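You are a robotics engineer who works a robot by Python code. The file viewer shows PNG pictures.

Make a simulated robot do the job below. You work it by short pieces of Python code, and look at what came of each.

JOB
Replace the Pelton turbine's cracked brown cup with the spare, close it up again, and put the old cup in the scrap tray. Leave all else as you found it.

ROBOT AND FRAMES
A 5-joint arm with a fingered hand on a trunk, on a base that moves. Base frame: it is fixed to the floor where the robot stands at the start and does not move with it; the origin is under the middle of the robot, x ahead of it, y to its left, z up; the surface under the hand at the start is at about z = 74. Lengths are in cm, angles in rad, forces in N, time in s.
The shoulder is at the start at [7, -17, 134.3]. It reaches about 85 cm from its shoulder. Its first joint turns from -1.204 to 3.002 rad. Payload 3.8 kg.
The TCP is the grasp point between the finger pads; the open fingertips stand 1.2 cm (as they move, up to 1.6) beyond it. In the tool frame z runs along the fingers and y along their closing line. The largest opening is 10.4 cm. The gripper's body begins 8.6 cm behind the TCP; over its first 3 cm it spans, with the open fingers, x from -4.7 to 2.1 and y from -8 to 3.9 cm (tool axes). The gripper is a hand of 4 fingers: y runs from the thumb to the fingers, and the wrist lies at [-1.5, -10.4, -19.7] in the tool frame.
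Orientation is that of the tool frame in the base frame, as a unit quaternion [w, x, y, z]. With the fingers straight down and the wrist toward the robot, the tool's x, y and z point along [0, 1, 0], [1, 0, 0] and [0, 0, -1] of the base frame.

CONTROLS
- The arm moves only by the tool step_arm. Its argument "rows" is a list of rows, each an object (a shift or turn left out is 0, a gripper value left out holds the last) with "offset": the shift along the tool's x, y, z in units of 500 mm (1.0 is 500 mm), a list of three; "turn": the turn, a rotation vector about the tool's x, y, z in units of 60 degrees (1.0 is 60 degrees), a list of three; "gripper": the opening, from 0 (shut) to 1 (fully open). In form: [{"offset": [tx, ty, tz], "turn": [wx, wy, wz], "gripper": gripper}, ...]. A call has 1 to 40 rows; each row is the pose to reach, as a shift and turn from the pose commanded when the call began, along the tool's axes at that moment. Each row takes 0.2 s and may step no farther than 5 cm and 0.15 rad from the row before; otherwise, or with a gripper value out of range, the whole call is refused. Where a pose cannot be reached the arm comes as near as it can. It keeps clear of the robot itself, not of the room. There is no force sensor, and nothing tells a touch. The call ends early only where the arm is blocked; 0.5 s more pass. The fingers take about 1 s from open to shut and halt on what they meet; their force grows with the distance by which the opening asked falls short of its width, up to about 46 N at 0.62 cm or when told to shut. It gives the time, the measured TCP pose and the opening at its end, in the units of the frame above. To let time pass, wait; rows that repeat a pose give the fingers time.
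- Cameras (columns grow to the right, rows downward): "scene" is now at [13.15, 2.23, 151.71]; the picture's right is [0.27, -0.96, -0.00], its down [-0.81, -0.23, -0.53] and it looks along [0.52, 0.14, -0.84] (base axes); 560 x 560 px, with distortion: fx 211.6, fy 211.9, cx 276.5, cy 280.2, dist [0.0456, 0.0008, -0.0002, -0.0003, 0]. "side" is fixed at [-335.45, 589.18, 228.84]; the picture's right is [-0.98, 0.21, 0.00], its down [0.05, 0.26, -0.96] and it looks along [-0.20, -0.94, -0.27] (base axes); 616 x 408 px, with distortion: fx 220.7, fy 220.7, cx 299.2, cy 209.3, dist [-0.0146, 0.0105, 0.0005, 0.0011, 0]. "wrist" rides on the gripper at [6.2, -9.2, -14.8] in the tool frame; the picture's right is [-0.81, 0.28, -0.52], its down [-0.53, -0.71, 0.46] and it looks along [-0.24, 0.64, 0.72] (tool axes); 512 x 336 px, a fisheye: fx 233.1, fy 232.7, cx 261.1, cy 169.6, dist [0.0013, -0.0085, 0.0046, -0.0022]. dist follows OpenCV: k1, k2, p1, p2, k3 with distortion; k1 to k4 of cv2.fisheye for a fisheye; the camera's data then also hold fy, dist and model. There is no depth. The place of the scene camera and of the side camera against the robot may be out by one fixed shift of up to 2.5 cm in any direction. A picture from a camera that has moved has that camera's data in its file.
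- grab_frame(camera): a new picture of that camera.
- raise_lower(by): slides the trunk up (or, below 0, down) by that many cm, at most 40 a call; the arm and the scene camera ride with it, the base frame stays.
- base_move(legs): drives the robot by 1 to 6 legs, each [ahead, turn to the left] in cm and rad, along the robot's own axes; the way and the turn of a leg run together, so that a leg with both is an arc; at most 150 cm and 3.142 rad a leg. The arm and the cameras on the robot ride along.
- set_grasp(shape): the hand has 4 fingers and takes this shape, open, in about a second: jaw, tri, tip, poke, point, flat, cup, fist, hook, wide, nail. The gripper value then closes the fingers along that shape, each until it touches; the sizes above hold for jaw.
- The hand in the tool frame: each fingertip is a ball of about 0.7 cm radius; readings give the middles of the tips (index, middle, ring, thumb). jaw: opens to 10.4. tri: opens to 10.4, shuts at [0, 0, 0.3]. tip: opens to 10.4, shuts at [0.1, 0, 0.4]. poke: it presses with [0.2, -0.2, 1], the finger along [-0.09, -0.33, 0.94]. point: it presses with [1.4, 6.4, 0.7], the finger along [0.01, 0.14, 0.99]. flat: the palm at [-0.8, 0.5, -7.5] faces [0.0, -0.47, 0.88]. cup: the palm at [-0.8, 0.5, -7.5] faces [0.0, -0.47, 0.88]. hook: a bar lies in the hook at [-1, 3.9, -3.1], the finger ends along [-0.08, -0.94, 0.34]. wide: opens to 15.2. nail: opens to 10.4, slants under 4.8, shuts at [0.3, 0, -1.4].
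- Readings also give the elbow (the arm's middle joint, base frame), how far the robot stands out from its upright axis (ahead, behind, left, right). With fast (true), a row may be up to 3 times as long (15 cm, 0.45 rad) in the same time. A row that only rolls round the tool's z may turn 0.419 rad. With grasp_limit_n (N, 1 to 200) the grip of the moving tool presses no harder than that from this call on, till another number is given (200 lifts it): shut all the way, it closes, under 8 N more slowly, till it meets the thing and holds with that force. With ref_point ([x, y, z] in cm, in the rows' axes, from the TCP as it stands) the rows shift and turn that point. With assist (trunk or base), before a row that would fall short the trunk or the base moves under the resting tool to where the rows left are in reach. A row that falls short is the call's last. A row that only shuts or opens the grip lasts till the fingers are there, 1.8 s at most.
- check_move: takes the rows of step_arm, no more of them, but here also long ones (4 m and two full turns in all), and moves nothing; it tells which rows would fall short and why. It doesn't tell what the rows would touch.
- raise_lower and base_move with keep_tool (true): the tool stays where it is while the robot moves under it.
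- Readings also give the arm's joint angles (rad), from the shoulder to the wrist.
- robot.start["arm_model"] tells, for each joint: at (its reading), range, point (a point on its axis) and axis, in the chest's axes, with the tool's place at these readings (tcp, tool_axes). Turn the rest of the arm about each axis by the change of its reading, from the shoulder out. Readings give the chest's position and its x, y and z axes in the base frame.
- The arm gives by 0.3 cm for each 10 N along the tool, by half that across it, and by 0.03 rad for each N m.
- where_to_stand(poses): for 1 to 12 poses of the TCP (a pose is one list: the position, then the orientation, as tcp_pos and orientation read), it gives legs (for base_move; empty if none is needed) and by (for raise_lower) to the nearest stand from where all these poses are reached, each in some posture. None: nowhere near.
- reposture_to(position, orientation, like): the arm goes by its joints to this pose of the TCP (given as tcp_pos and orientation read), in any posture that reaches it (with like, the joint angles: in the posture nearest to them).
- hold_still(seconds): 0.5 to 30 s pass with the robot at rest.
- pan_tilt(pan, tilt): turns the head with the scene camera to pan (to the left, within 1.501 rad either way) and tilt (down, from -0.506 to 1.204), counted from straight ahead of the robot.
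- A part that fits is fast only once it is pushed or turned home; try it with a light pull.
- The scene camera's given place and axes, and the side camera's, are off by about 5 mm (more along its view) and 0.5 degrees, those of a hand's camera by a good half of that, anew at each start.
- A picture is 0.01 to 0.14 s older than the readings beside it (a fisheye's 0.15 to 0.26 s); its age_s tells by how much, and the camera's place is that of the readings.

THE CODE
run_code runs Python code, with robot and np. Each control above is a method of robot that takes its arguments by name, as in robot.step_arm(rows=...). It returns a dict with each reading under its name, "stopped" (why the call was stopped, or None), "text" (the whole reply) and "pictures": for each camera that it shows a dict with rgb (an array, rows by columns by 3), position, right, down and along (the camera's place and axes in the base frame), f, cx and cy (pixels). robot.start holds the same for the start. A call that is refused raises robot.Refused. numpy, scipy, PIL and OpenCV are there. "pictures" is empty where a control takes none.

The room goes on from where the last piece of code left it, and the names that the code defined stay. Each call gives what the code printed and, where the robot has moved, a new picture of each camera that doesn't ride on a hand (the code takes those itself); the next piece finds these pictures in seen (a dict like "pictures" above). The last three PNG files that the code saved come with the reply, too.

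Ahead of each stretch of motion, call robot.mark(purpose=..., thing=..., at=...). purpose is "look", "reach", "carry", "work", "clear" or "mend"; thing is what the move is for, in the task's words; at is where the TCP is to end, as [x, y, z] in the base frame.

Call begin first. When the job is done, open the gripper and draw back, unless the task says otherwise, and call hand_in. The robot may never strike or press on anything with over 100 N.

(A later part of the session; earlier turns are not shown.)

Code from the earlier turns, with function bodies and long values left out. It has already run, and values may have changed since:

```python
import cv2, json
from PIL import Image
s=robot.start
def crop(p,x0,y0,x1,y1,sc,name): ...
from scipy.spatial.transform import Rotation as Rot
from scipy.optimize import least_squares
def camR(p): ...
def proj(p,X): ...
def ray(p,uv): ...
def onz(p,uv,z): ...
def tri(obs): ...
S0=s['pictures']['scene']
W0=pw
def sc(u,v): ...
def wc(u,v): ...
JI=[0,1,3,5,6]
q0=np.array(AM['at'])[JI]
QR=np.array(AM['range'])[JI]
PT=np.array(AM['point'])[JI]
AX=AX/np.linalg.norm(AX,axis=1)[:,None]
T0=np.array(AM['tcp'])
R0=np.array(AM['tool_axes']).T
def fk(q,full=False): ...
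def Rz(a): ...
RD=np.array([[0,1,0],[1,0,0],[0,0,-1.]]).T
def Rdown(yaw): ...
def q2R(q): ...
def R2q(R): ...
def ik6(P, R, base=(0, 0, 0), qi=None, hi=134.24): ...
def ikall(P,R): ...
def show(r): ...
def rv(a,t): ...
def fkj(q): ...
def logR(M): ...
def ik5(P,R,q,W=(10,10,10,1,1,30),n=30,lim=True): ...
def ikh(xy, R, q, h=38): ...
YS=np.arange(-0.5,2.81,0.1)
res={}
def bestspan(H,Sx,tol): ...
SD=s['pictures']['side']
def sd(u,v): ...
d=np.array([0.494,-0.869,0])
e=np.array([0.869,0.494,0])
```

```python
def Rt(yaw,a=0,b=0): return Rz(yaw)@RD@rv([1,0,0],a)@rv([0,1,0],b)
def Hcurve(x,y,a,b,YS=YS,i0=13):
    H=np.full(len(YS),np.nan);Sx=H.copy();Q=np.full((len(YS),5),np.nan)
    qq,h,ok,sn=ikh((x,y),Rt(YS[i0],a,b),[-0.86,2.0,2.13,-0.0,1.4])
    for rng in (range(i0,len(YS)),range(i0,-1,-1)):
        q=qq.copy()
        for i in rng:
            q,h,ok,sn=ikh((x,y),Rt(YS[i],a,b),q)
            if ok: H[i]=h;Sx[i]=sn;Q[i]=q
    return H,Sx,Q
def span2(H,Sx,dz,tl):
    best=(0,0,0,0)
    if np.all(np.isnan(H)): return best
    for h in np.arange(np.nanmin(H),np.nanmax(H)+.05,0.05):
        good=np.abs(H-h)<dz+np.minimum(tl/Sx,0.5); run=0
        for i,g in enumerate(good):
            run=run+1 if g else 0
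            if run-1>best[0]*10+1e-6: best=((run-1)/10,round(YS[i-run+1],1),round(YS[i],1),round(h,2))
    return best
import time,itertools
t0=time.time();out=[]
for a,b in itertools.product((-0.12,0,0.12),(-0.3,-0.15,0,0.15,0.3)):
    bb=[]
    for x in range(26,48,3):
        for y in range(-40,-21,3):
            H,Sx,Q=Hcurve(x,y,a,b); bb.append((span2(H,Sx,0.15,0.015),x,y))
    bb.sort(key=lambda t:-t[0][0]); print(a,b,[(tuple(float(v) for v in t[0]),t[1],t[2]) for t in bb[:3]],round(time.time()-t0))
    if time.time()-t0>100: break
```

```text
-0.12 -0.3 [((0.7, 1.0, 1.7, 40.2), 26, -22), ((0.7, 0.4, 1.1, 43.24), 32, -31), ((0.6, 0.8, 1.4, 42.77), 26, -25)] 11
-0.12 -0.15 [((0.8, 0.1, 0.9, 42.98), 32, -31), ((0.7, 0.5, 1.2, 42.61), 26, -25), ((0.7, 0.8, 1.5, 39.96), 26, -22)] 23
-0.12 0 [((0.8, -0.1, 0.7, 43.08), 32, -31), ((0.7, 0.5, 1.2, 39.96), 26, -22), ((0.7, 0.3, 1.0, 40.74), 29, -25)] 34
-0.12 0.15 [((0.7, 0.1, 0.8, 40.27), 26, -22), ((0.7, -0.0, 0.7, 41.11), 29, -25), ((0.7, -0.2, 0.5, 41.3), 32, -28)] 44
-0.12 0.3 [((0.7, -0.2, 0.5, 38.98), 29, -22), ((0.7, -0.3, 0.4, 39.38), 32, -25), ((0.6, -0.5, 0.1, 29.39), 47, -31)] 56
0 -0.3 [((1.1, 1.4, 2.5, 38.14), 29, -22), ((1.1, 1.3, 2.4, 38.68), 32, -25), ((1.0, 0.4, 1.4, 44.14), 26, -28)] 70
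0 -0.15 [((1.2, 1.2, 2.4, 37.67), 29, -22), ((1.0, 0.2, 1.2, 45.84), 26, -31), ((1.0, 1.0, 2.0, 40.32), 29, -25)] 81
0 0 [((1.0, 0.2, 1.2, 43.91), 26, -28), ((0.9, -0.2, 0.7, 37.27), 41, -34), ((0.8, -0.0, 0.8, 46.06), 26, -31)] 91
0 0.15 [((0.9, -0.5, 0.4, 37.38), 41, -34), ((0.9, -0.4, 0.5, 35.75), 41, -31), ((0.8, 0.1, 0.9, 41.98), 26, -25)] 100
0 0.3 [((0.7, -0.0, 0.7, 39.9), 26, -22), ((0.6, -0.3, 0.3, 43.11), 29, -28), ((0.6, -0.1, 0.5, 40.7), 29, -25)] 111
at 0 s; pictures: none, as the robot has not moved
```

```python
t0=time.time()
for a,b in itertools.product((0.07,0.14,0.25),(-0.25,0,0.2)):
    bb=[]
    for x in range(29,48,3):
        for y in range(-37,-21,3):
            H,Sx,Q=Hcurve(x,y,a,b); bb.append((span2(H,Sx,0.15,0.015),x,y))
    bb.sort(key=lambda t:-t[0][0]); print(a,b,[(tuple(float(v) for v in t[0]),t[1],t[2]) for t in bb[:4]],round(time.time()-t0))
    if time.time()-t0>100: break
```

```text
0.07 -0.25 [((1.3, 1.0, 2.3, 38.2), 38, -31), ((1.2, 1.1, 2.3, 36.26), 38, -28), ((1.1, 0.1, 1.2, 38.6), 41, -37), ((1.0, 0.9, 1.9, 41.92), 35, -34)] 10
0.07 0 [((1.2, 0.8, 2.0, 38.21), 32, -25), ((1.2, -0.2, 1.0, 38.21), 38, -31), ((1.1, 1.0, 2.1, 37.27), 29, -22), ((1.1, 0.7, 1.8, 40.43), 32, -28)] 19
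0.07 0.2 [((0.7, -0.5, 0.2, 47.09), 29, -37), ((0.7, -0.3, 0.4, 45.7), 29, -34), ((0.7, -0.1, 0.6, 44.11), 29, -31), ((0.6, 0.1, 0.7, 42.33), 29, -28)] 26
0.14 -0.25 [((1.8, 0.4, 2.2, 37.66), 41, -34), ((1.8, 0.4, 2.2, 36.29), 41, -31), ((1.7, 0.6, 2.3, 33.84), 41, -28), ((1.2, 0.7, 1.9, 41.14), 38, -37)] 38
0.14 0 [((1.7, -0.2, 1.5, 41.92), 35, -34), ((1.6, 0.4, 2.0, 36.19), 35, -25), ((1.4, 0.3, 1.7, 40.52), 35, -31), ((1.3, 0.4, 1.7, 38.6), 35, -28)] 45
0.14 0.2 [((0.8, 0.2, 1.0, 42.19), 29, -28), ((0.8, 0.3, 1.1, 40.1), 29, -25), ((0.8, -0.5, 0.3, 40.25), 38, -34), ((0.8, -0.4, 0.4, 38.76), 38, -31)] 52
0.25 -0.25 [((1.4, 0.6, 2.0, 40.33), 41, -37), ((1.2, 0.7, 1.9, 39.03), 41, -34), ((1.1, 0.4, 1.5, 41.96), 38, -37), ((1.1, 0.7, 1.8, 37.38), 41, -31)] 63
0.25 0 [((1.4, 0.3, 1.7, 35.3), 32, -22), ((1.3, 0.1, 1.4, 38.63), 32, -25), ((1.3, 0.3, 1.6, 39.71), 35, -28), ((1.2, 0.2, 1.4, 41.41), 35, -31)] 70
0.25 0.2 [((1.6, -0.4, 1.2, 40.96), 32, -28), ((1.3, -0.4, 0.9, 42.65), 32, -31), ((1.3, -0.4, 0.9, 38.83), 32, -25), ((1.1, 0.2, 1.3, 40.22), 29, -25)] 76
at 0 s; pictures: none, as the robot has not moved
```

```python
ST={'r':s}
def upd(r):
    ST['r']=r
    if r.get('stopped'): print('STOPPED:',r['stopped'])
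    return r
def base(): return np.array(ST['r']['robot x, y, heading'],float)
def tcp(): return np.array(ST['r']['tcp_pos'],float)
def ori(): return q2R(ST['r']['orientation'])
def qj(): return np.array(ST['r']['joint angles'],float)[JI]
def arc_end(B,sd_,th):
    d=np.array([sd_,0]) if abs(th)<1e-6 else sd_/th*np.array([np.sin(th),1-np.cos(th)])
    return np.r_[B[:2]+Rz(B[2])[:2,:2]@d,B[2]+th]
def arc_to(Pw,Pr,B=None):
    B=base() if B is None else B
    def f(x):
        E=arc_end(B,*x); return E[:2]+Rz(E[2])[:2,:2]@np.array(Pr[:2])-np.array(Pw[:2])
    r=least_squares(f,[0.1,0.01]); return r.x,arc_end(B,*r.x)
leg,E=arc_to((55.5,20.5),(39,-31)); print(leg,E)
robot.mark(purpose='reach',thing='far left thumb nut of the cover',at=[55.5,20.5,99.4])
r=upd(robot.base_move(legs=[[float(leg[0]),float(leg[1])]])); print(r['text'])
r=upd(robot.pan_tilt(pan=-0.75,tilt=1.0))
def grab(c): return robot.grab_frame(camera=c)['pictures'][c]
W1=grab('wrist');S1=grab('scene')
crop(W1,0,0,512,336,2.5,'a.png')
```

```text
[9.882 0.999] [8.312 4.521 0.998]
clock: 3.1
tcp_pos: [54.59, 23.38, 99.52]
orientation: [0.0, 0.273, 0.962, 0.0]
gripper_width: 10.36
shape: jaw
fingertips: [[0.68, 5.73, 0.27], [-1.1, 5.83, 0.34], [-2.81, 5.89, -0.03], [0.02, -5.84, 0.23]]
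joint angles: [-0.927, 2.147, 0.0, 2.323, 0.0, -0.752, 2.147]
elbow: [59.25, 0.86, 142.9]
trunk travel left (down, up): [-79.5, 14.5]
robot x, y, heading: [8.64, 4.49, 1.016]
stands out: [47.8, 27.2, 30.9, 53.5]
chest position: [8.4, 4.69, 134.26]
chest axes: [[0.5245, 0.8514, 0.0], [-0.8514, 0.5245, 0.0002], [0.0002, -0.0001, 1.0]]
head pan, tilt: [0.272, 1.007]
at 5 s; pictures: scene, side, a.png
```

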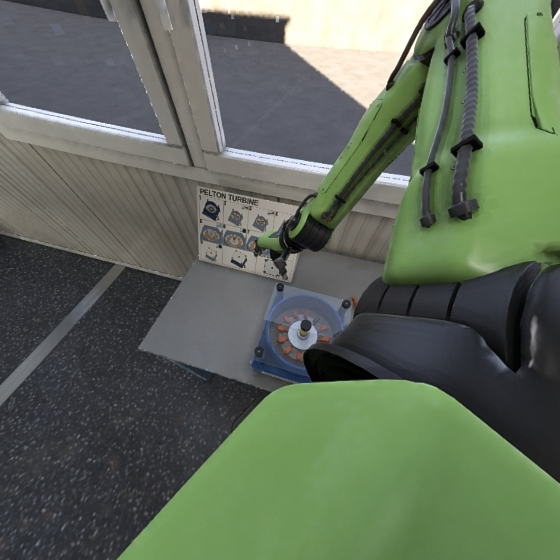

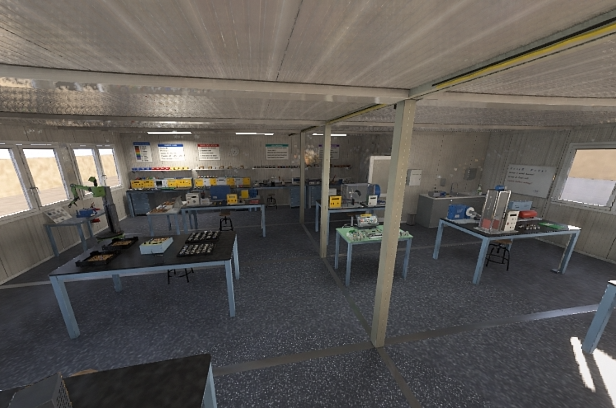

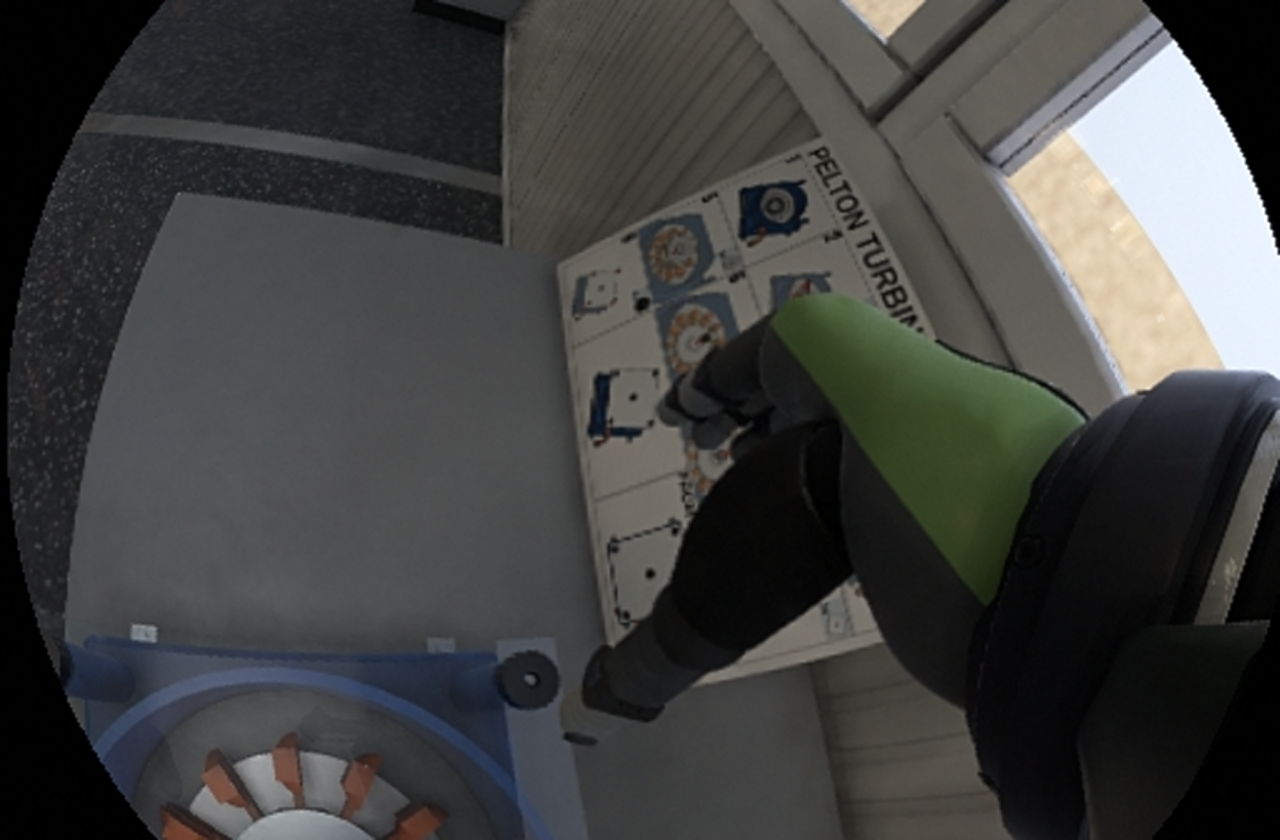

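```python
def w25(u,v): return ((u+.5)/2.5-.5,(v+.5)/2.5-.5)
def s0a(u,v): return (175+(u+.5)/8-.5,160+(v+.5)/8-.5)
TL,e1=tri([(S0,s0a(66,88)),(W1,w25(816,137))]);BL,e2=tri([(S0,s0a(98,675)),(W1,w25(556,265))]);BR,e3=tri([(S0,s0a(800,843)),(W0,wc(168,112))])
print(TL,e1,BL,e2,BR,e3)
def plane_img(p,O,U,V,w,h,interp=cv2.INTER_CUBIC):
    a,b=np.meshgrid((np.arange(w)+.5)/w,(np.arange(h)+.5)/h)
    X=O+a.reshape(-1,1)*U+b.reshape(-1,1)*V
    uv=proj(p,X).astype(np.float32).reshape(h,w,2)
    return cv2.remap(np.ascontiguousarray(p['rgb']),uv[...,0],uv[...,1],interp)
def gain(im,g=None):
    im=im.astype(float); g=g or 240/np.percentile(im,99.5); return np.clip(im*g,0,255).astype(np.uint8)
U=BR-BL;V=BL-TL
Image.fromarray(gain(plane_img(W1,TL-.05*U-.05*V,1.1*U,1.1*V,1300,1000))).save('a.png')
Image.fromarray(gain(plane_img(S0,TL-.05*U-.05*V,1.1*U,1.1*V,1300,1000))).save('b.png')
crop(S1,190,180,370,390,5,'c.png')
```

```text
[88.567 66.389 97.221] [array([-1.6,  2. ]), array([4. , 1.1])] [68.534 62.644 72.736] [array([0.7, 2.2]), array([ 3. , -2.4])] [67.291 18.56  73.974] [array([-0.6,  1.6]), array([ 2. , -2.1])]
at 5 s; pictures: a.png, b.png, c.png
```

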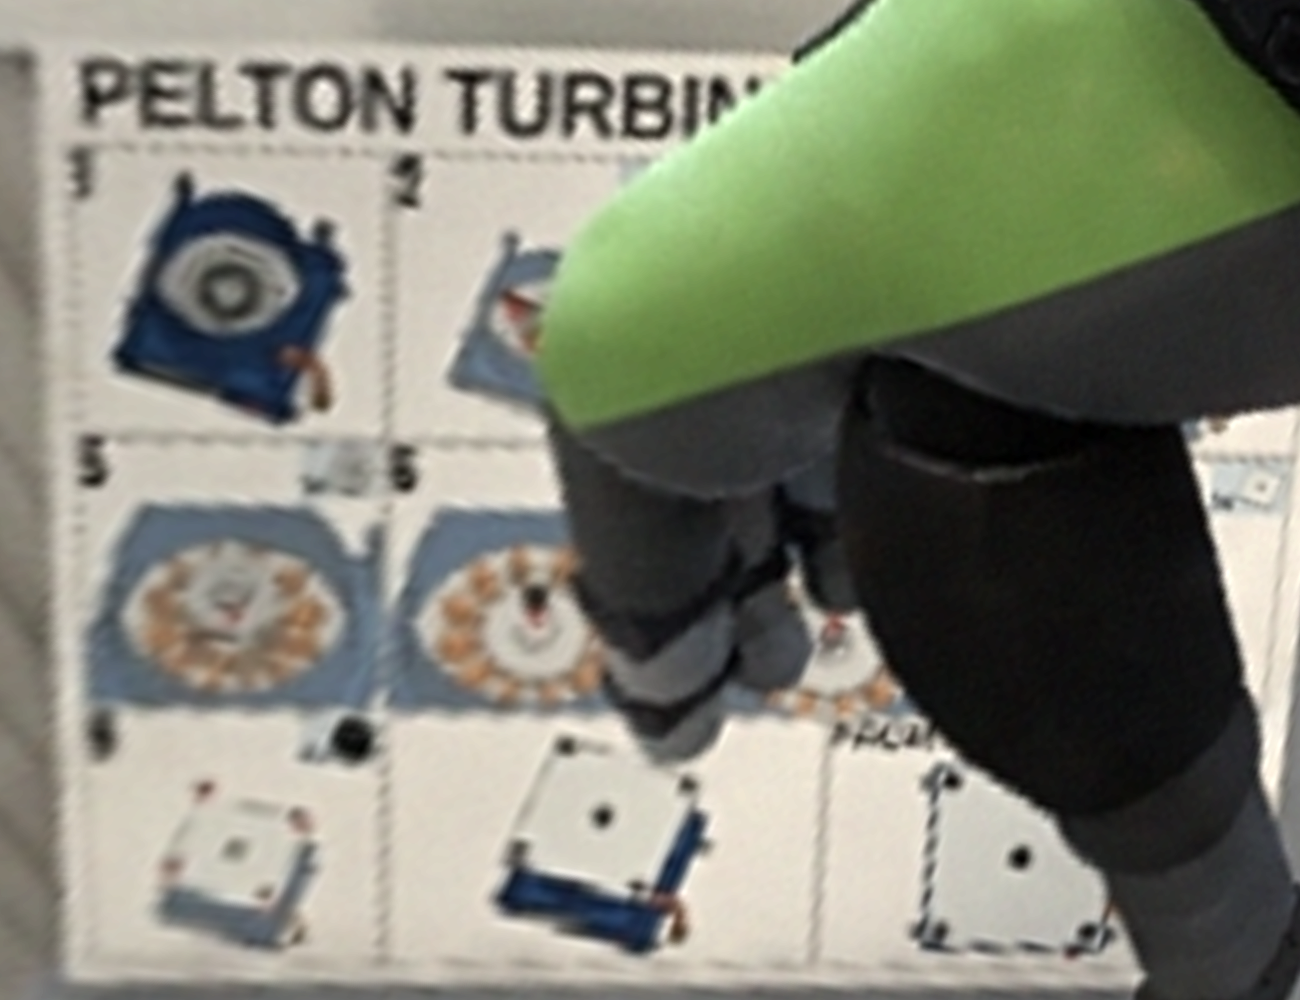

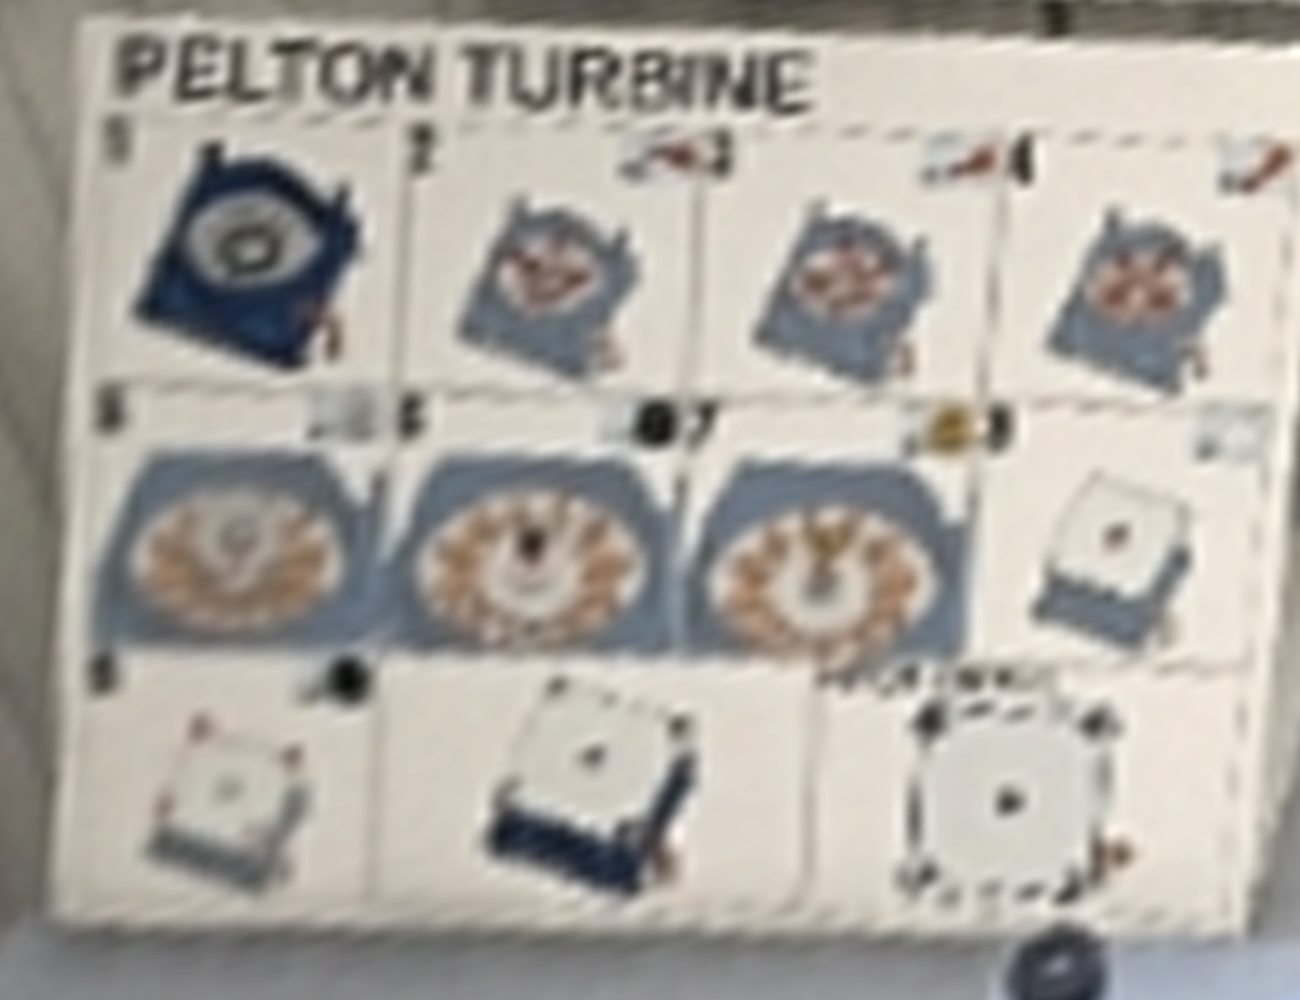

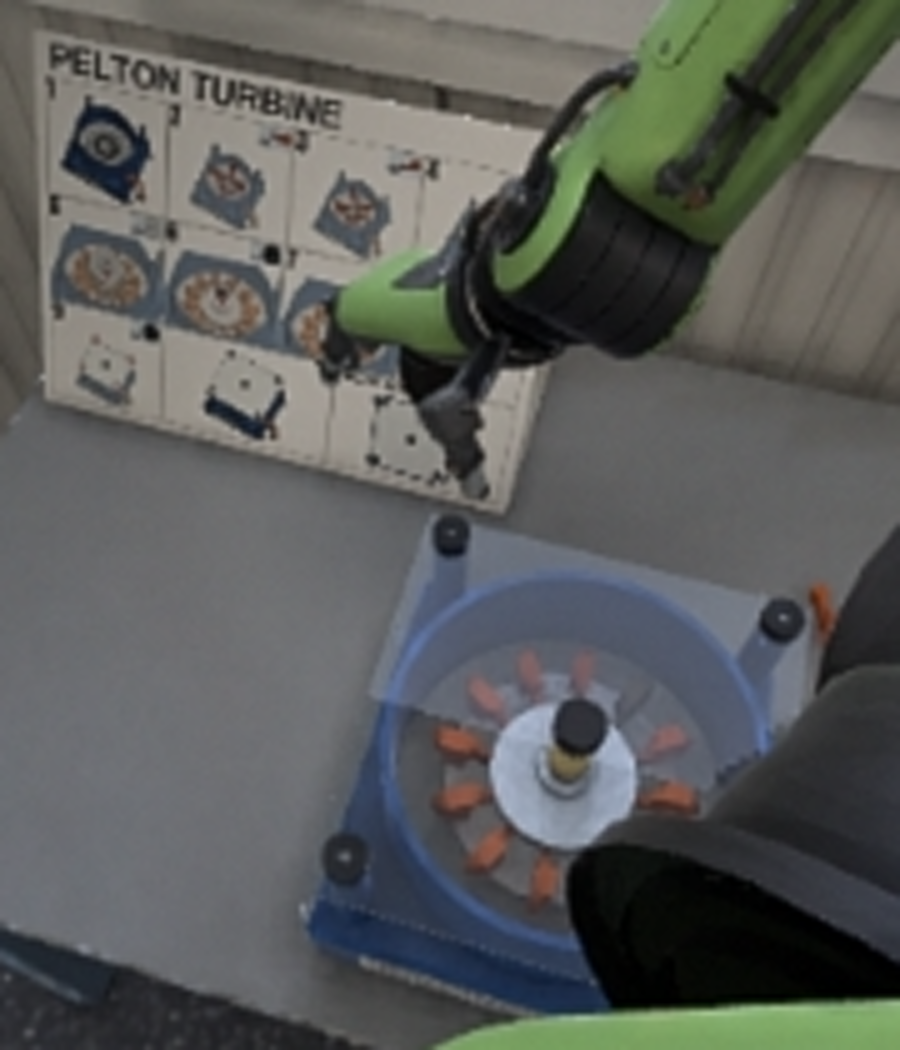

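```python
def zoom(p,u,v,r=20,sc=12,g=None,marks=(),grid=False):
    im=p['rgb']; u0=int(round(u))-r; v0=int(round(v))-r
    pad=cv2.copyMakeBorder(np.ascontiguousarray(im),200,200,200,200,cv2.BORDER_CONSTANT)
    c=cv2.resize(pad[v0+200:v0+200+2*r,u0+200:u0+200+2*r],None,fx=sc,fy=sc,interpolation=cv2.INTER_CUBIC)
    c=gain(c,g).copy()
    for m in marks:
        pts,col=m
        for a,b in np.atleast_2d(pts):
            cv2.circle(c,(int((a-u0+.5)*sc),int((b-v0+.5)*sc)),1 if len(np.atleast_2d(pts))>8 else 3,col,-1)
    st=5 if r<=25 else (10 if r<=60 else 20)
    for k in range(u0,u0+2*r):
        if k%st==0:
            x=int((k-u0+.5)*sc);cv2.line(c,(x,0),(x,8),(255,255,0),1);cv2.putText(c,str(k),(x-12,20),0,0.38,(255,255,0),1)
    for k in range(v0,v0+2*r):
        if k%st==0:
            y=int((k-v0+.5)*sc);cv2.line(c,(0,y),(8,y),(255,255,0),1);cv2.putText(c,str(k),(10,y+4),0,0.38,(255,255,0),1)
    return c
def save(ims,name):
    if not isinstance(ims,list): ims=[ims]
    h=max(i.shape[0] for i in ims)
    Image.fromarray(np.hstack([np.pad(i,((0,h-i.shape[0]),(0,4),(0,0))) for i in ims])).save(name)
save([zoom(W1,211,272,25,12),zoom(W0,98,62,25,12)],'a.png')
save([zoom(W0,22,95,25,12),zoom(S0,281,303,25,12)],'b.png')
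save([zoom(W1,115,305,60,10)],'c.png')
r=ST['r'];C=np.array(r['chest position']);CA=np.array(r['chest axes']).T
print(C+CA@fk(qj())[0],tcp(),W1['position'],ori().T@(W1['position']-tcp()))
```

```text
[54.574 23.403 99.509] [54.61 23.35 99.52] [ 44.61  18.69 114.29] [  6.054  -9.246 -14.756]
at 5 s; pictures: a.png, b.png, c.png
```

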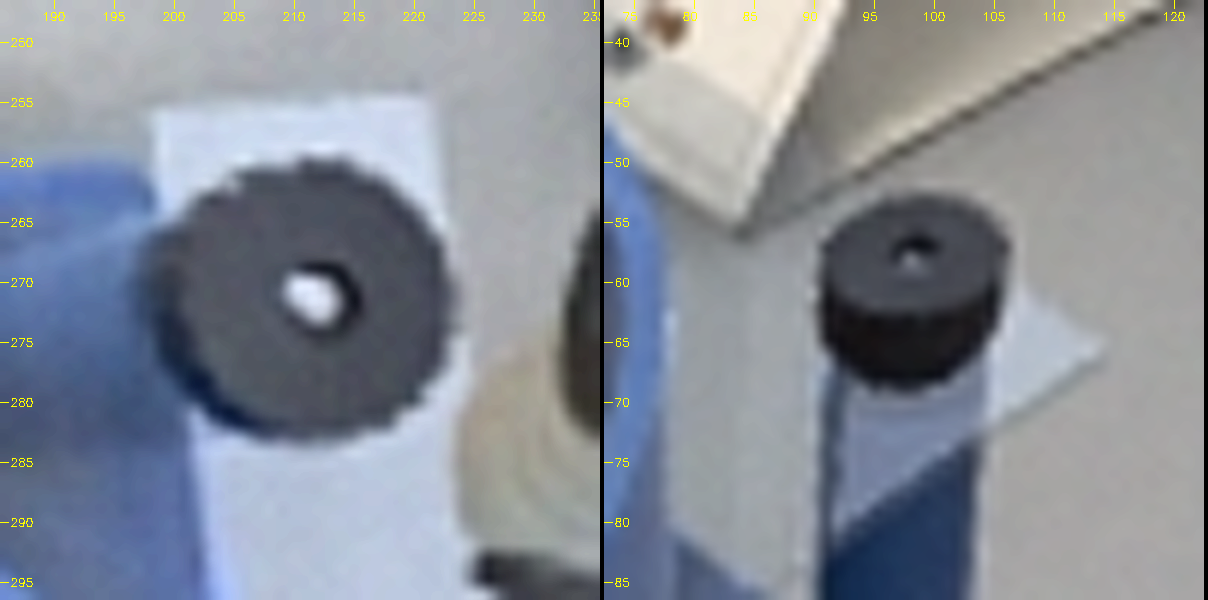

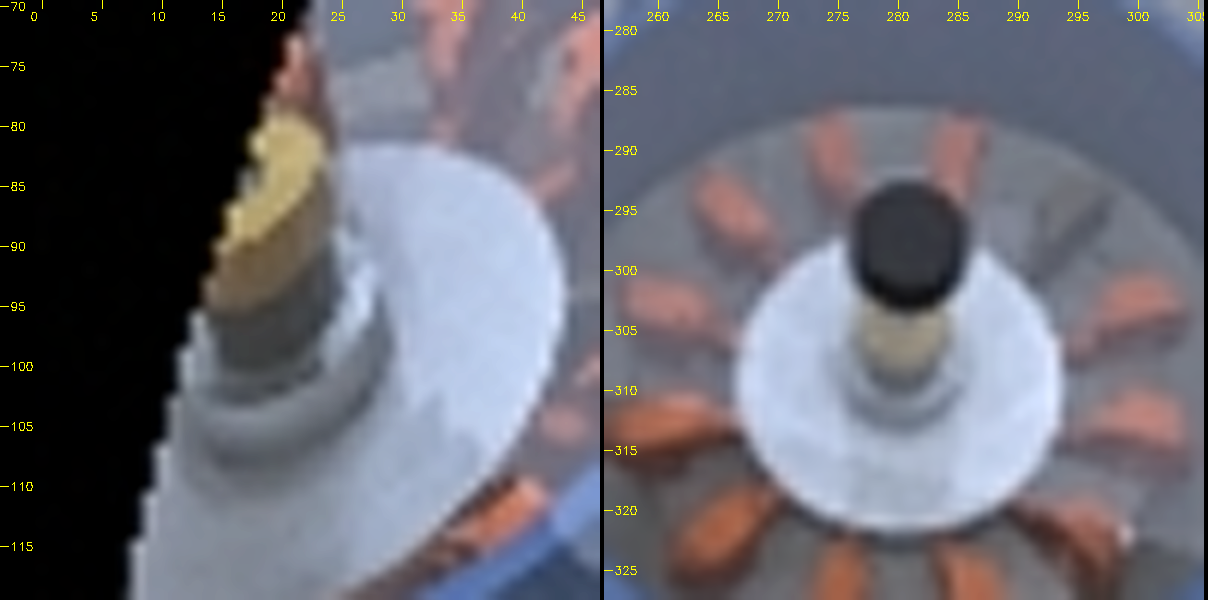

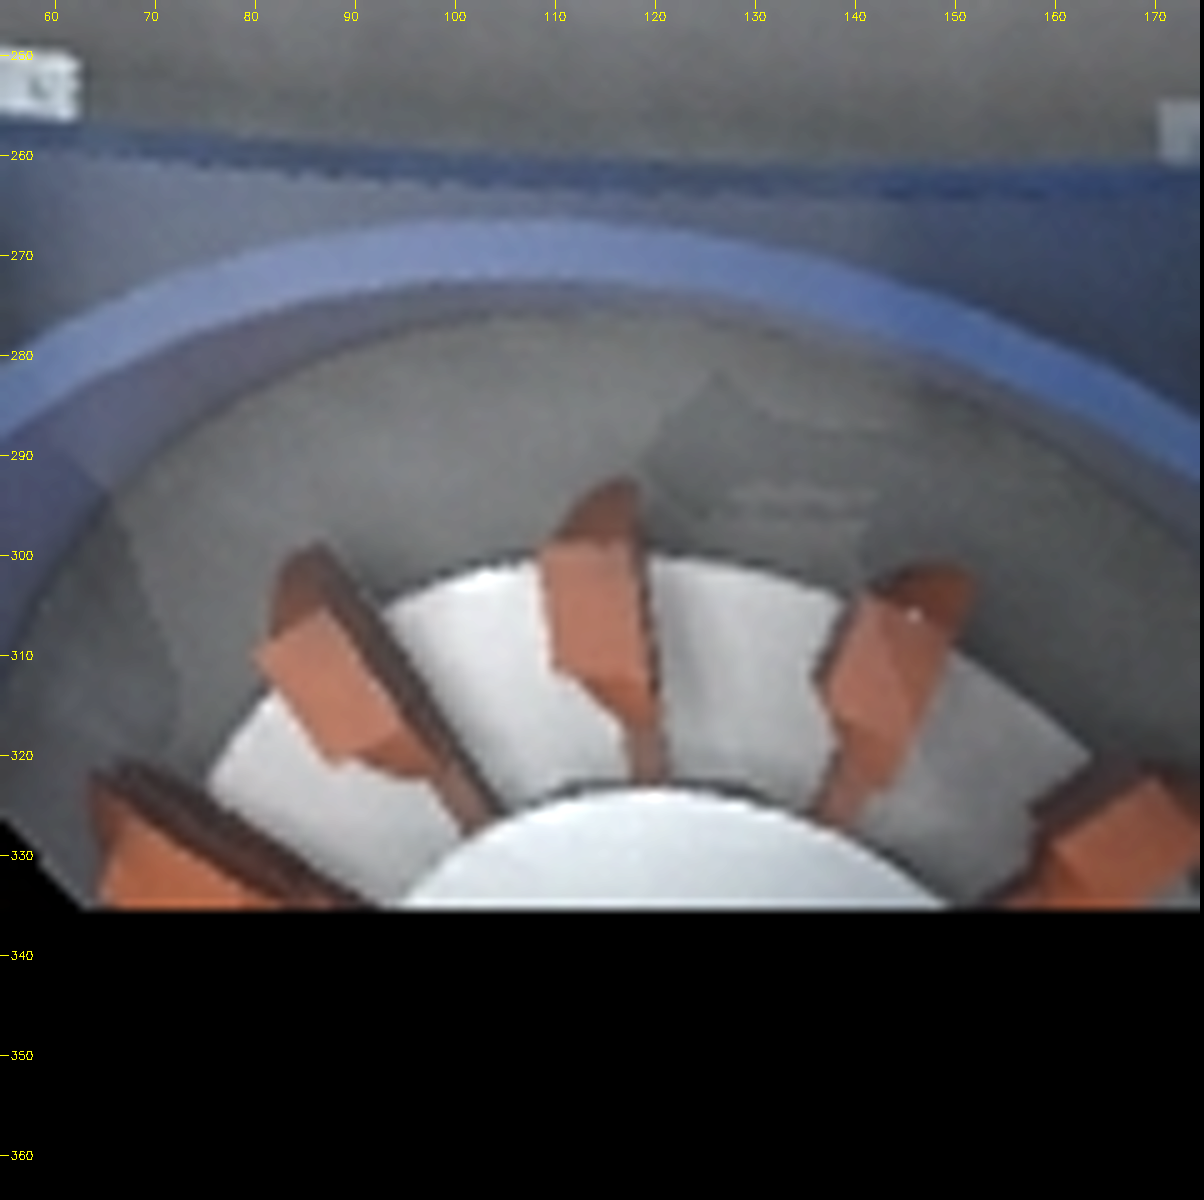

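```python
save([zoom(S0,260,265,12,14),zoom(S0,320,279,12,14),zoom(S0,236,320,12,14),zoom(S0,307,341,12,14)],'a.png')
save([zoom(S1,280,287,12,14),zoom(S1,346,303,12,14),zoom(S1,259,351,12,14),zoom(S1,306,325,12,14)],'b.png')
def tipw(r=None):
    r=r or ST['r']; return np.array(r['tcp_pos'])+np.array(r['fingertips'])@q2R(r['orientation']).T
def ball(p,X,rad,n=40):
    d=X-p['position'];d=d/np.linalg.norm(d);a=np.cross(d,[0.3,0.2,1]);a/=np.linalg.norm(a);b=np.cross(d,a)
    t=np.linspace(0,2*np.pi,n,endpoint=False)[:,None]
    return proj(p,X+rad*(np.cos(t)*a+np.sin(t)*b))
def circ(p,C,rad,n=60):
    t=np.linspace(0,2*np.pi,n,endpoint=False)
    return proj(p,np.array(C)+rad*np.c_[np.cos(t),np.sin(t),0*t])
tw=tipw()
mk=[(ball(W1,x,0.7),(255,0,0)) for x in tw]
mk2=[(ball(S1,x,0.7),(255,0,0)) for x in tw]
save([zoom(W1,280,168,30,8,marks=mk),zoom(W1,240,282,30,8,marks=mk),zoom(S1,270,262,30,8,marks=mk2)],'c.png')
```

```text
at 5 s; pictures: a.png, b.png, c.png
```

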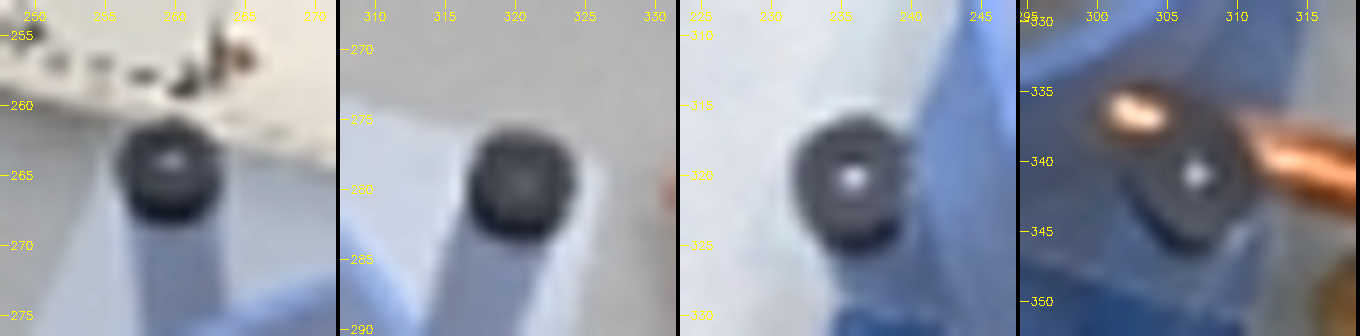

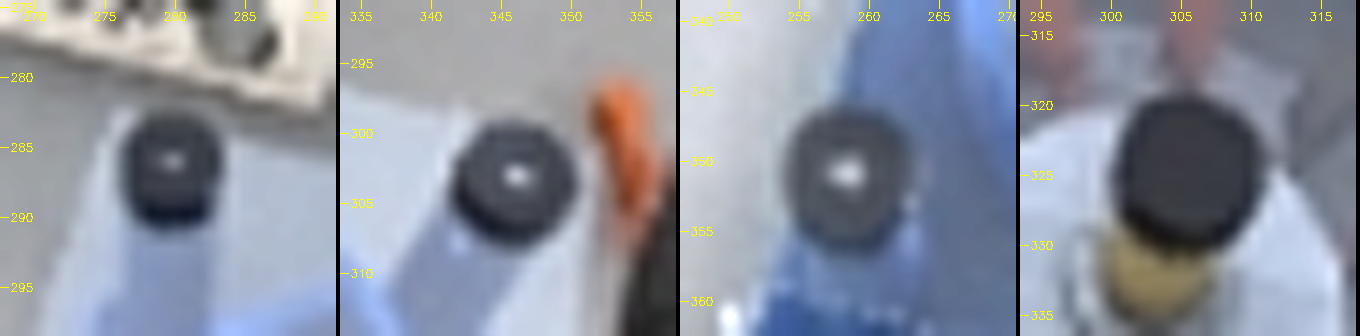

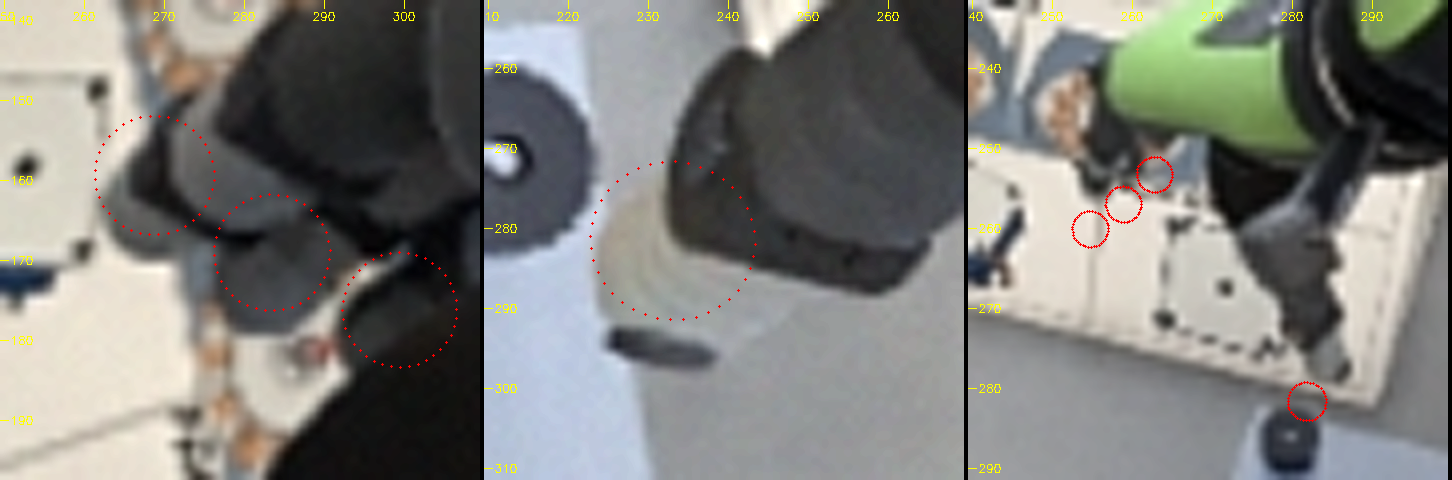

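```python
V={}  # name -> (picture, kind, heading)
V['S0']=(S0,'s',0.0);V['S1']=(S1,'s',1.018);V['W0']=(W0,'w',0);V['W1']=(W1,'w',0)
OB=[('FL','S0',(259.7,264.0),.4),('FR','S0',(320.6,279.0),.4),('NL','S0',(235.7,319.9),.4),('NR','S0',(307.2,340.8),.4),
('FL','S1',(279.8,285.8),.4),('FR','S1',(346.2,302.8),.4),('NL','S1',(258.5,350.7),.4),
('FL','W1',(212.3,271.3),.4),('FR','W0',(98.3,57.6),.4),('knob','S0',(281.0,297.3),.4),('knob','S1',(305.7,324.3),.4),
('cBR','S0',s0a(800,843),.6),('cBR','W0',(83.8,56.3),.6),('cBR','S1',(290.8,282.3),.6),
('cTL','S0',s0a(66,88),.6),('cTL','W1',w25(816,137),.7),('cTL','S1',(196.7,185.6),.6),
('cBL','S0',s0a(98,675),.7),('cBL','W1',w25(556,265),.7),('cBL','S1',(198.3,260),.7),
('tNL','S0',(128,323.3),.8),('tNL','S1',(138,349),.8),('tNL','W1',w25(178,193),.8),
('pipe','S0',sc(805,818),.8),('pipe','W0',wc(121,422),.8)]
KNOWN=[('S1',tw[3],(284.3,276.3),1.0),('S1',tw[0],(256.0,253.6),1.0),('W1',tw[0],(269.5,162),1.5),('W1',tw[1],(283.5,172),1.5)]
def corr(p,kind,hd,cal,dv=None):
    R=camR(p); c=cal[:6] if kind=='w' else cal[6:12]
    pos=p['position']+R@c[3:6]; R=R@Rot.from_rotvec(c[:3]).as_matrix()
    if kind=='s': pos=pos+Rz(hd)@cal[12:15]+cal[15:18]
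    if dv is not None: pos=pos+dv[3:]; R=Rot.from_rotvec(dv[:3]).as_matrix()@R
    q=dict(p); q.update(position=pos,right=R[:,0],down=R[:,1],along=R[:,2]); return q
CAL=np.zeros(18);PTS={};DV={}
def BA(extra=None,verbose=True):
    global CAL
    names=sorted(set(o[0] for o in OB)); vs=sorted(set(o[1] for o in OB)|set(k[0] for k in KNOWN))
    for n in names:
        if n not in PTS:
            ob=[(corr(*V[o[1]],CAL),o[2]) for o in OB if o[0]==n]
            PTS[n]=tri(ob)[0] if len(ob)>1 else onz(ob[0][0],ob[0][1],88)[0]
    x0=np.r_[CAL,np.concatenate([PTS[n] for n in names]),np.concatenate([DV.get(v,np.zeros(6)) for v in vs])]
    sg=np.r_[[.004]*3,[.25]*3,[.007]*3,[.4,.4,.7],[1.2]*3,[1.2]*3]
    def un(x):
        P={n:x[18+3*i:21+3*i] for i,n in enumerate(names)};o=18+3*len(names)
        return x[:18],P,{v:x[o+6*i:o+6*i+6] for i,v in enumerate(vs)}
    def f(x,det=False):
        cal,P,D=un(x); r=[cal/sg]; dd=[]
        for v in vs:
            c=corr(*V[v],cal,D[v]); r.append(D[v]/(np.r_[[.0015]*3,[.04]*3] if V[v][1]=='w' else np.r_[[.003]*3,[.12]*3]))
            ob=[(P[o[0]],o[2],o[3],o[0]) for o in OB if o[1]==v]+[(k[1],k[2],k[3],'known') for k in KNOWN if k[0]==v]
            e=proj(c,[o[0] for o in ob])-np.array([o[1] for o in ob]); r.append((e/np.array([o[2] for o in ob])[:,None]).ravel())
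            if det: dd+=[(v,o[3],ee.round(1)) for o,ee in zip(ob,e) if np.abs(ee).max()>2*o[2]]
        if extra: r.append(np.array(extra(P)))
        return dd if det else np.concatenate(r)
    r=least_squares(f,x0,loss='soft_l1',f_scale=2); CAL,P,D=un(r.x); PTS.update(P);DV.update(D)
    sdv=np.sqrt(np.diag(np.linalg.pinv(r.jac.T@r.jac))); _,SP,_=un(sdv)
    if verbose:
        print('cal',CAL,'\nsd',sdv[:18],'cost',r.cost)
        for n in names: print(n,PTS[n],SP[n])
        print(f(r.x,True))
def ex(P):
    z=P['FL'][2]; r=[(P[n][2]-z)/.03 for n in('FR','NL','NR')]
    r+=list((P['FL']+P['NR']-P['FR']-P['NL'])[:2]/.05)
    r+=list((P['knob']-(P['FL']+P['NR'])/2)[:2]/.08)
    r+=[(P[n][2]-74)/.5 for n in('tNL','cBL','cBR')]+[(P['cBL'][2]-P['cBR'][2])/.1,(P['tNL'][2]-P['cBR'][2])/.2]
    return r
BA(ex)
```

```text
cal [ 0.001 -0.001 -0.001 -0.037 -0.188 -0.118  0.001  0.001 -0.006 -0.033  0.066  0.396  0.112  0.186 -1.483  0.025  0.318 -1.483] 
sd [0.004 0.003 0.003 0.119 0.12  0.206 0.005 0.005 0.004 0.383 0.388 0.686 0.306 0.282 1.141 0.632 0.57  1.141] cost 9.52988700053081
FL [53.22  19.806 90.874] [0.194 0.116 0.271]
FR [52.963 -0.993 90.872] [0.226 0.149 0.27 ]
NL [32.369 20.085 90.875] [0.216 0.156 0.273]
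NR [32.115 -0.724 90.874] [0.255 0.18  0.273]
cBL [66.621 60.56  73.938] [0.314 0.398 0.277]
cBR [66.223 18.4   73.94 ] [0.297 0.241 0.269]
cTL [81.961 60.485 99.431] [0.863 0.896 0.508]
knob [42.669  9.516 91.472] [0.215 0.131 0.388]
pipe [35.144 -6.783 74.   ] [0.231 0.251 0.71 ]
tNL [26.479 62.179 73.902] [0.264 0.385 0.292]
[]
at 5 s; pictures: none, as the robot has not moved
```

```python
def skew(v): return np.array([[0,-v[2],v[1]],[v[2],0,-v[0]],[-v[1],v[0],0]])
def ikt(Pc,yaw,tips,q,g,wz=1.0,wl=8.0,n=25,wreg=0.0):
    # grasp point g (tool) at Pc (chest), tips kept as level as the arm allows
    q=np.array(q,float);Rd=Rdown(yaw);want=Pc+(tips-g)@Rd.T
    for _ in range(n):
        p,R,J=fkj(q);rows=[];e=[]
        gw=R@g; Jg=J[:3]-skew(gw)@J[3:]
        rows+=[wl*Jg[0],wl*Jg[1]];e+=list(wl*(Pc-p-gw)[:2])
        for t,w_ in zip(tips,want):
            tw_=R@t;Jt=J[:3]-skew(tw_)@J[3:];rows.append(wz*Jt[2]);e.append(wz*(w_-p-tw_)[2])
        er=logR(Rd@R.T);rows.append(20*J[5]);e.append(20*er[2])
        if wreg: rows+=[wreg*J[3],wreg*J[4]];e+=list(wreg*er[:2])
        dq=np.linalg.lstsq(np.array(rows),np.array(e),rcond=None)[0];m=np.abs(dq).max()
        q+=dq*min(1,0.2/max(m,1e-9))
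        if m<1e-5:break
    p,R,J=fkj(q);dz=(p+tips@R.T-want)[:,2]
    ok=np.all(q>QR[:,0]+0.02) and np.all(q<QR[:,1]-0.02)
    return q,dz,logR(Rd.T@R),ok
TIPS=np.array([[.85,1.8,.6],[-.85,1.8,.6],[0,-2,.6]]);G=np.array([0,0,.6])
def stroke(x,y,h,yaws,tips=TIPS,g=G,wreg=0.7):
    out=[None]*len(yaws);i0=int(np.argmin(np.abs(np.array(yaws)-0.8)))
    qq=ikt(np.array([x,y,-h]),yaws[i0],tips,[-0.86,2.0,2.13,-0.0,1.4],g,wreg=wreg)[0]
    for rng in (range(i0,len(yaws)),range(i0,-1,-1)):
        q=qq
        for i in rng:
            out[i]=ikt(np.array([x,y,-h]),yaws[i],tips,q,g,wreg=wreg);q=out[i][0]
    return out
yy=np.arange(-0.4,2.21,0.2)
for h in (38.4,38.8,39.2):
    print('h',h)
    for yw,o in zip(yy,stroke(36.4,-30,h,yy)): print('  %.1f'%yw,o[0],o[1],o[2],o[3])
```

```text
h 38.4
  -0.4 [-0.66   0.945  1.651  0.6    2.171] [ 0.763 -0.897  0.031] [ 0.041  1.356 -0.006] True
  -0.2 [-0.8    1.344  1.846  0.307  2.109] [ 0.566 -0.792  0.11 ] [ 0.07   0.926 -0.004] True
  0.0 [-0.851  1.546  1.901  0.225  2.001] [ 0.468 -0.634  0.058] [ 0.041  0.705 -0.003] True
  0.2 [-0.88   1.685  1.93   0.193  1.866] [ 0.387 -0.483  0.004] [ 0.015  0.537 -0.002] True
  0.4 [-0.901  1.789  1.948  0.184  1.713] [ 0.307 -0.349 -0.032] [-0.003  0.396 -0.001] True
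  0.6 [-0.916  1.869  1.96   0.19   1.548] [ 0.226 -0.233 -0.048] [-0.012  0.273 -0.001] True
  0.8 [-0.929  1.932  1.965  0.21   1.374] [ 0.147 -0.136 -0.046] [-0.014  0.167 -0.   ] True
  1.0 [-0.942  1.985  1.964  0.246  1.199] [ 0.071 -0.058 -0.03 ] [-0.01   0.076 -0.   ] True
  1.2 [-0.958  2.036  1.953  0.298  1.027] [ 0.002 -0.002 -0.001] [-0.     0.002 -0.   ] True
  1.4 [-0.979  2.094  1.931  0.367  0.866] [-0.056  0.031  0.038] [ 0.013 -0.051  0.   ] True
  1.6 [-1.009  2.17   1.895  0.453  0.728] [-0.095  0.034  0.082] [ 0.03  -0.076  0.   ] True
  1.8 [-1.052  2.273  1.839  0.565  0.62 ] [-0.095  0.007  0.11 ] [ 0.041 -0.06  -0.   ] True
  2.0 [-1.109  2.39   1.758  0.708  0.528] [-0.041 -0.018  0.069] [ 0.026 -0.013 -0.   ] True
  2.2 [-1.165  2.47   1.672  0.855  0.389] [ 0.021  0.04  -0.07 ] [-0.027 -0.011  0.   ] False
h 38.8
  -0.4 [-0.692  1.005  1.701  0.514  2.163] [ 0.718 -0.905  0.078] [ 0.064  1.269 -0.006] True
  -0.2 [-0.816  1.377  1.874  0.245  2.101] [ 0.521 -0.778  0.129] [ 0.079  0.871 -0.004] True
  0.0 [-0.861  1.566  1.927  0.165  1.986] [ 0.428 -0.611  0.064] [ 0.045  0.658 -0.003] True
  0.2 [-0.887  1.695  1.957  0.13   1.844] [ 0.348 -0.455  0.004] [ 0.016  0.492 -0.002] True
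  0.4 [-0.905  1.792  1.977  0.117  1.685] [ 0.267 -0.316 -0.032] [-0.002  0.35  -0.001] True
  0.6 [-0.919  1.865  1.991  0.12   1.514] [ 0.184 -0.197 -0.045] [-0.01   0.226 -0.001] True
  0.8 [-0.93   1.921  1.997  0.14   1.336] [ 0.103 -0.099 -0.036] [-0.01   0.119 -0.   ] True
  1.0 [-0.943  1.969  1.994  0.178  1.157] [ 0.027 -0.023 -0.013] [-0.004  0.03  -0.   ] True
  1.2 [-0.958  2.017  1.981  0.236  0.986] [-0.041  0.029  0.024] [ 0.008 -0.041  0.   ] True
  1.4 [-0.98   2.076  1.956  0.311  0.829] [-0.099  0.054  0.071] [ 0.025 -0.09   0.   ] True
  1.6 [-1.01   2.157  1.917  0.405  0.7  ] [-0.135  0.045  0.124] [ 0.045 -0.106  0.   ] True
  1.8 [-1.055  2.269  1.855  0.526  0.605] [-0.127  0.003  0.157] [ 0.058 -0.077 -0.   ] True
  2.0 [-1.115  2.394  1.767  0.679  0.525] [-0.062 -0.033  0.112] [ 0.042 -0.017 -0.   ] True
  2.2 [-1.172  2.477  1.677  0.833  0.392] [ 0.009  0.02  -0.034] [-0.013 -0.006  0.   ] False
h 39.2
  -0.4 [-0.724  1.07   1.752  0.42   2.159] [ 0.66  -0.909  0.13 ] [ 0.089  1.179 -0.006] True
  -0.2 [-0.833  1.419  1.908  0.17   2.095] [ 0.464 -0.761  0.151] [ 0.09   0.806 -0.004] True
  0.0 [-0.872  1.591  1.959  0.091  1.971] [ 0.376 -0.585  0.069] [ 0.049  0.6   -0.002] True
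  0.2 [-0.895  1.709  1.992  0.05   1.819] [ 0.295 -0.42   0.001] [ 0.018  0.434 -0.002] True
  0.4 [-0.91   1.795  2.017  0.027  1.649] [ 0.21  -0.274 -0.036] [-0.001  0.288 -0.001] True
  0.6 [-0.921  1.858  2.035  0.021  1.467] [ 0.122 -0.147 -0.042] [-0.008  0.159 -0.   ] True
  0.8 [-0.93   1.904  2.043  0.039  1.28 ] [ 0.041 -0.045 -0.02 ] [-0.005  0.051 -0.   ] True
  1.0 [-0.941  1.945  2.037  0.086  1.1  ] [-0.03   0.028  0.017] [ 0.005 -0.034  0.   ] True
  1.2 [-0.957  1.992  2.018  0.157  0.933] [-0.094  0.07   0.063] [ 0.02  -0.097  0.   ] True
  1.4 [-0.979  2.055  1.986  0.244  0.786] [-0.147  0.08   0.119] [ 0.04  -0.134  0.   ] True
  1.6 [-1.012  2.146  1.94   0.35   0.672] [-0.177  0.053  0.179] [ 0.064 -0.136  0.   ] True
  1.8 [-1.06   2.27   1.871  0.485  0.594] [-0.158 -0.006  0.211] [ 0.077 -0.09  -0.   ] True
  2.0 [-1.122  2.402  1.775  0.652  0.526] [-0.08  -0.052  0.158] [ 0.059 -0.017 -0.   ] True
  2.2 [-1.18   2.486  1.68   0.813  0.397] [-0.    -0.001  0.002] [ 0.001  0.    -0.   ] False
at 5 s; pictures: none, as the robot has not moved
```

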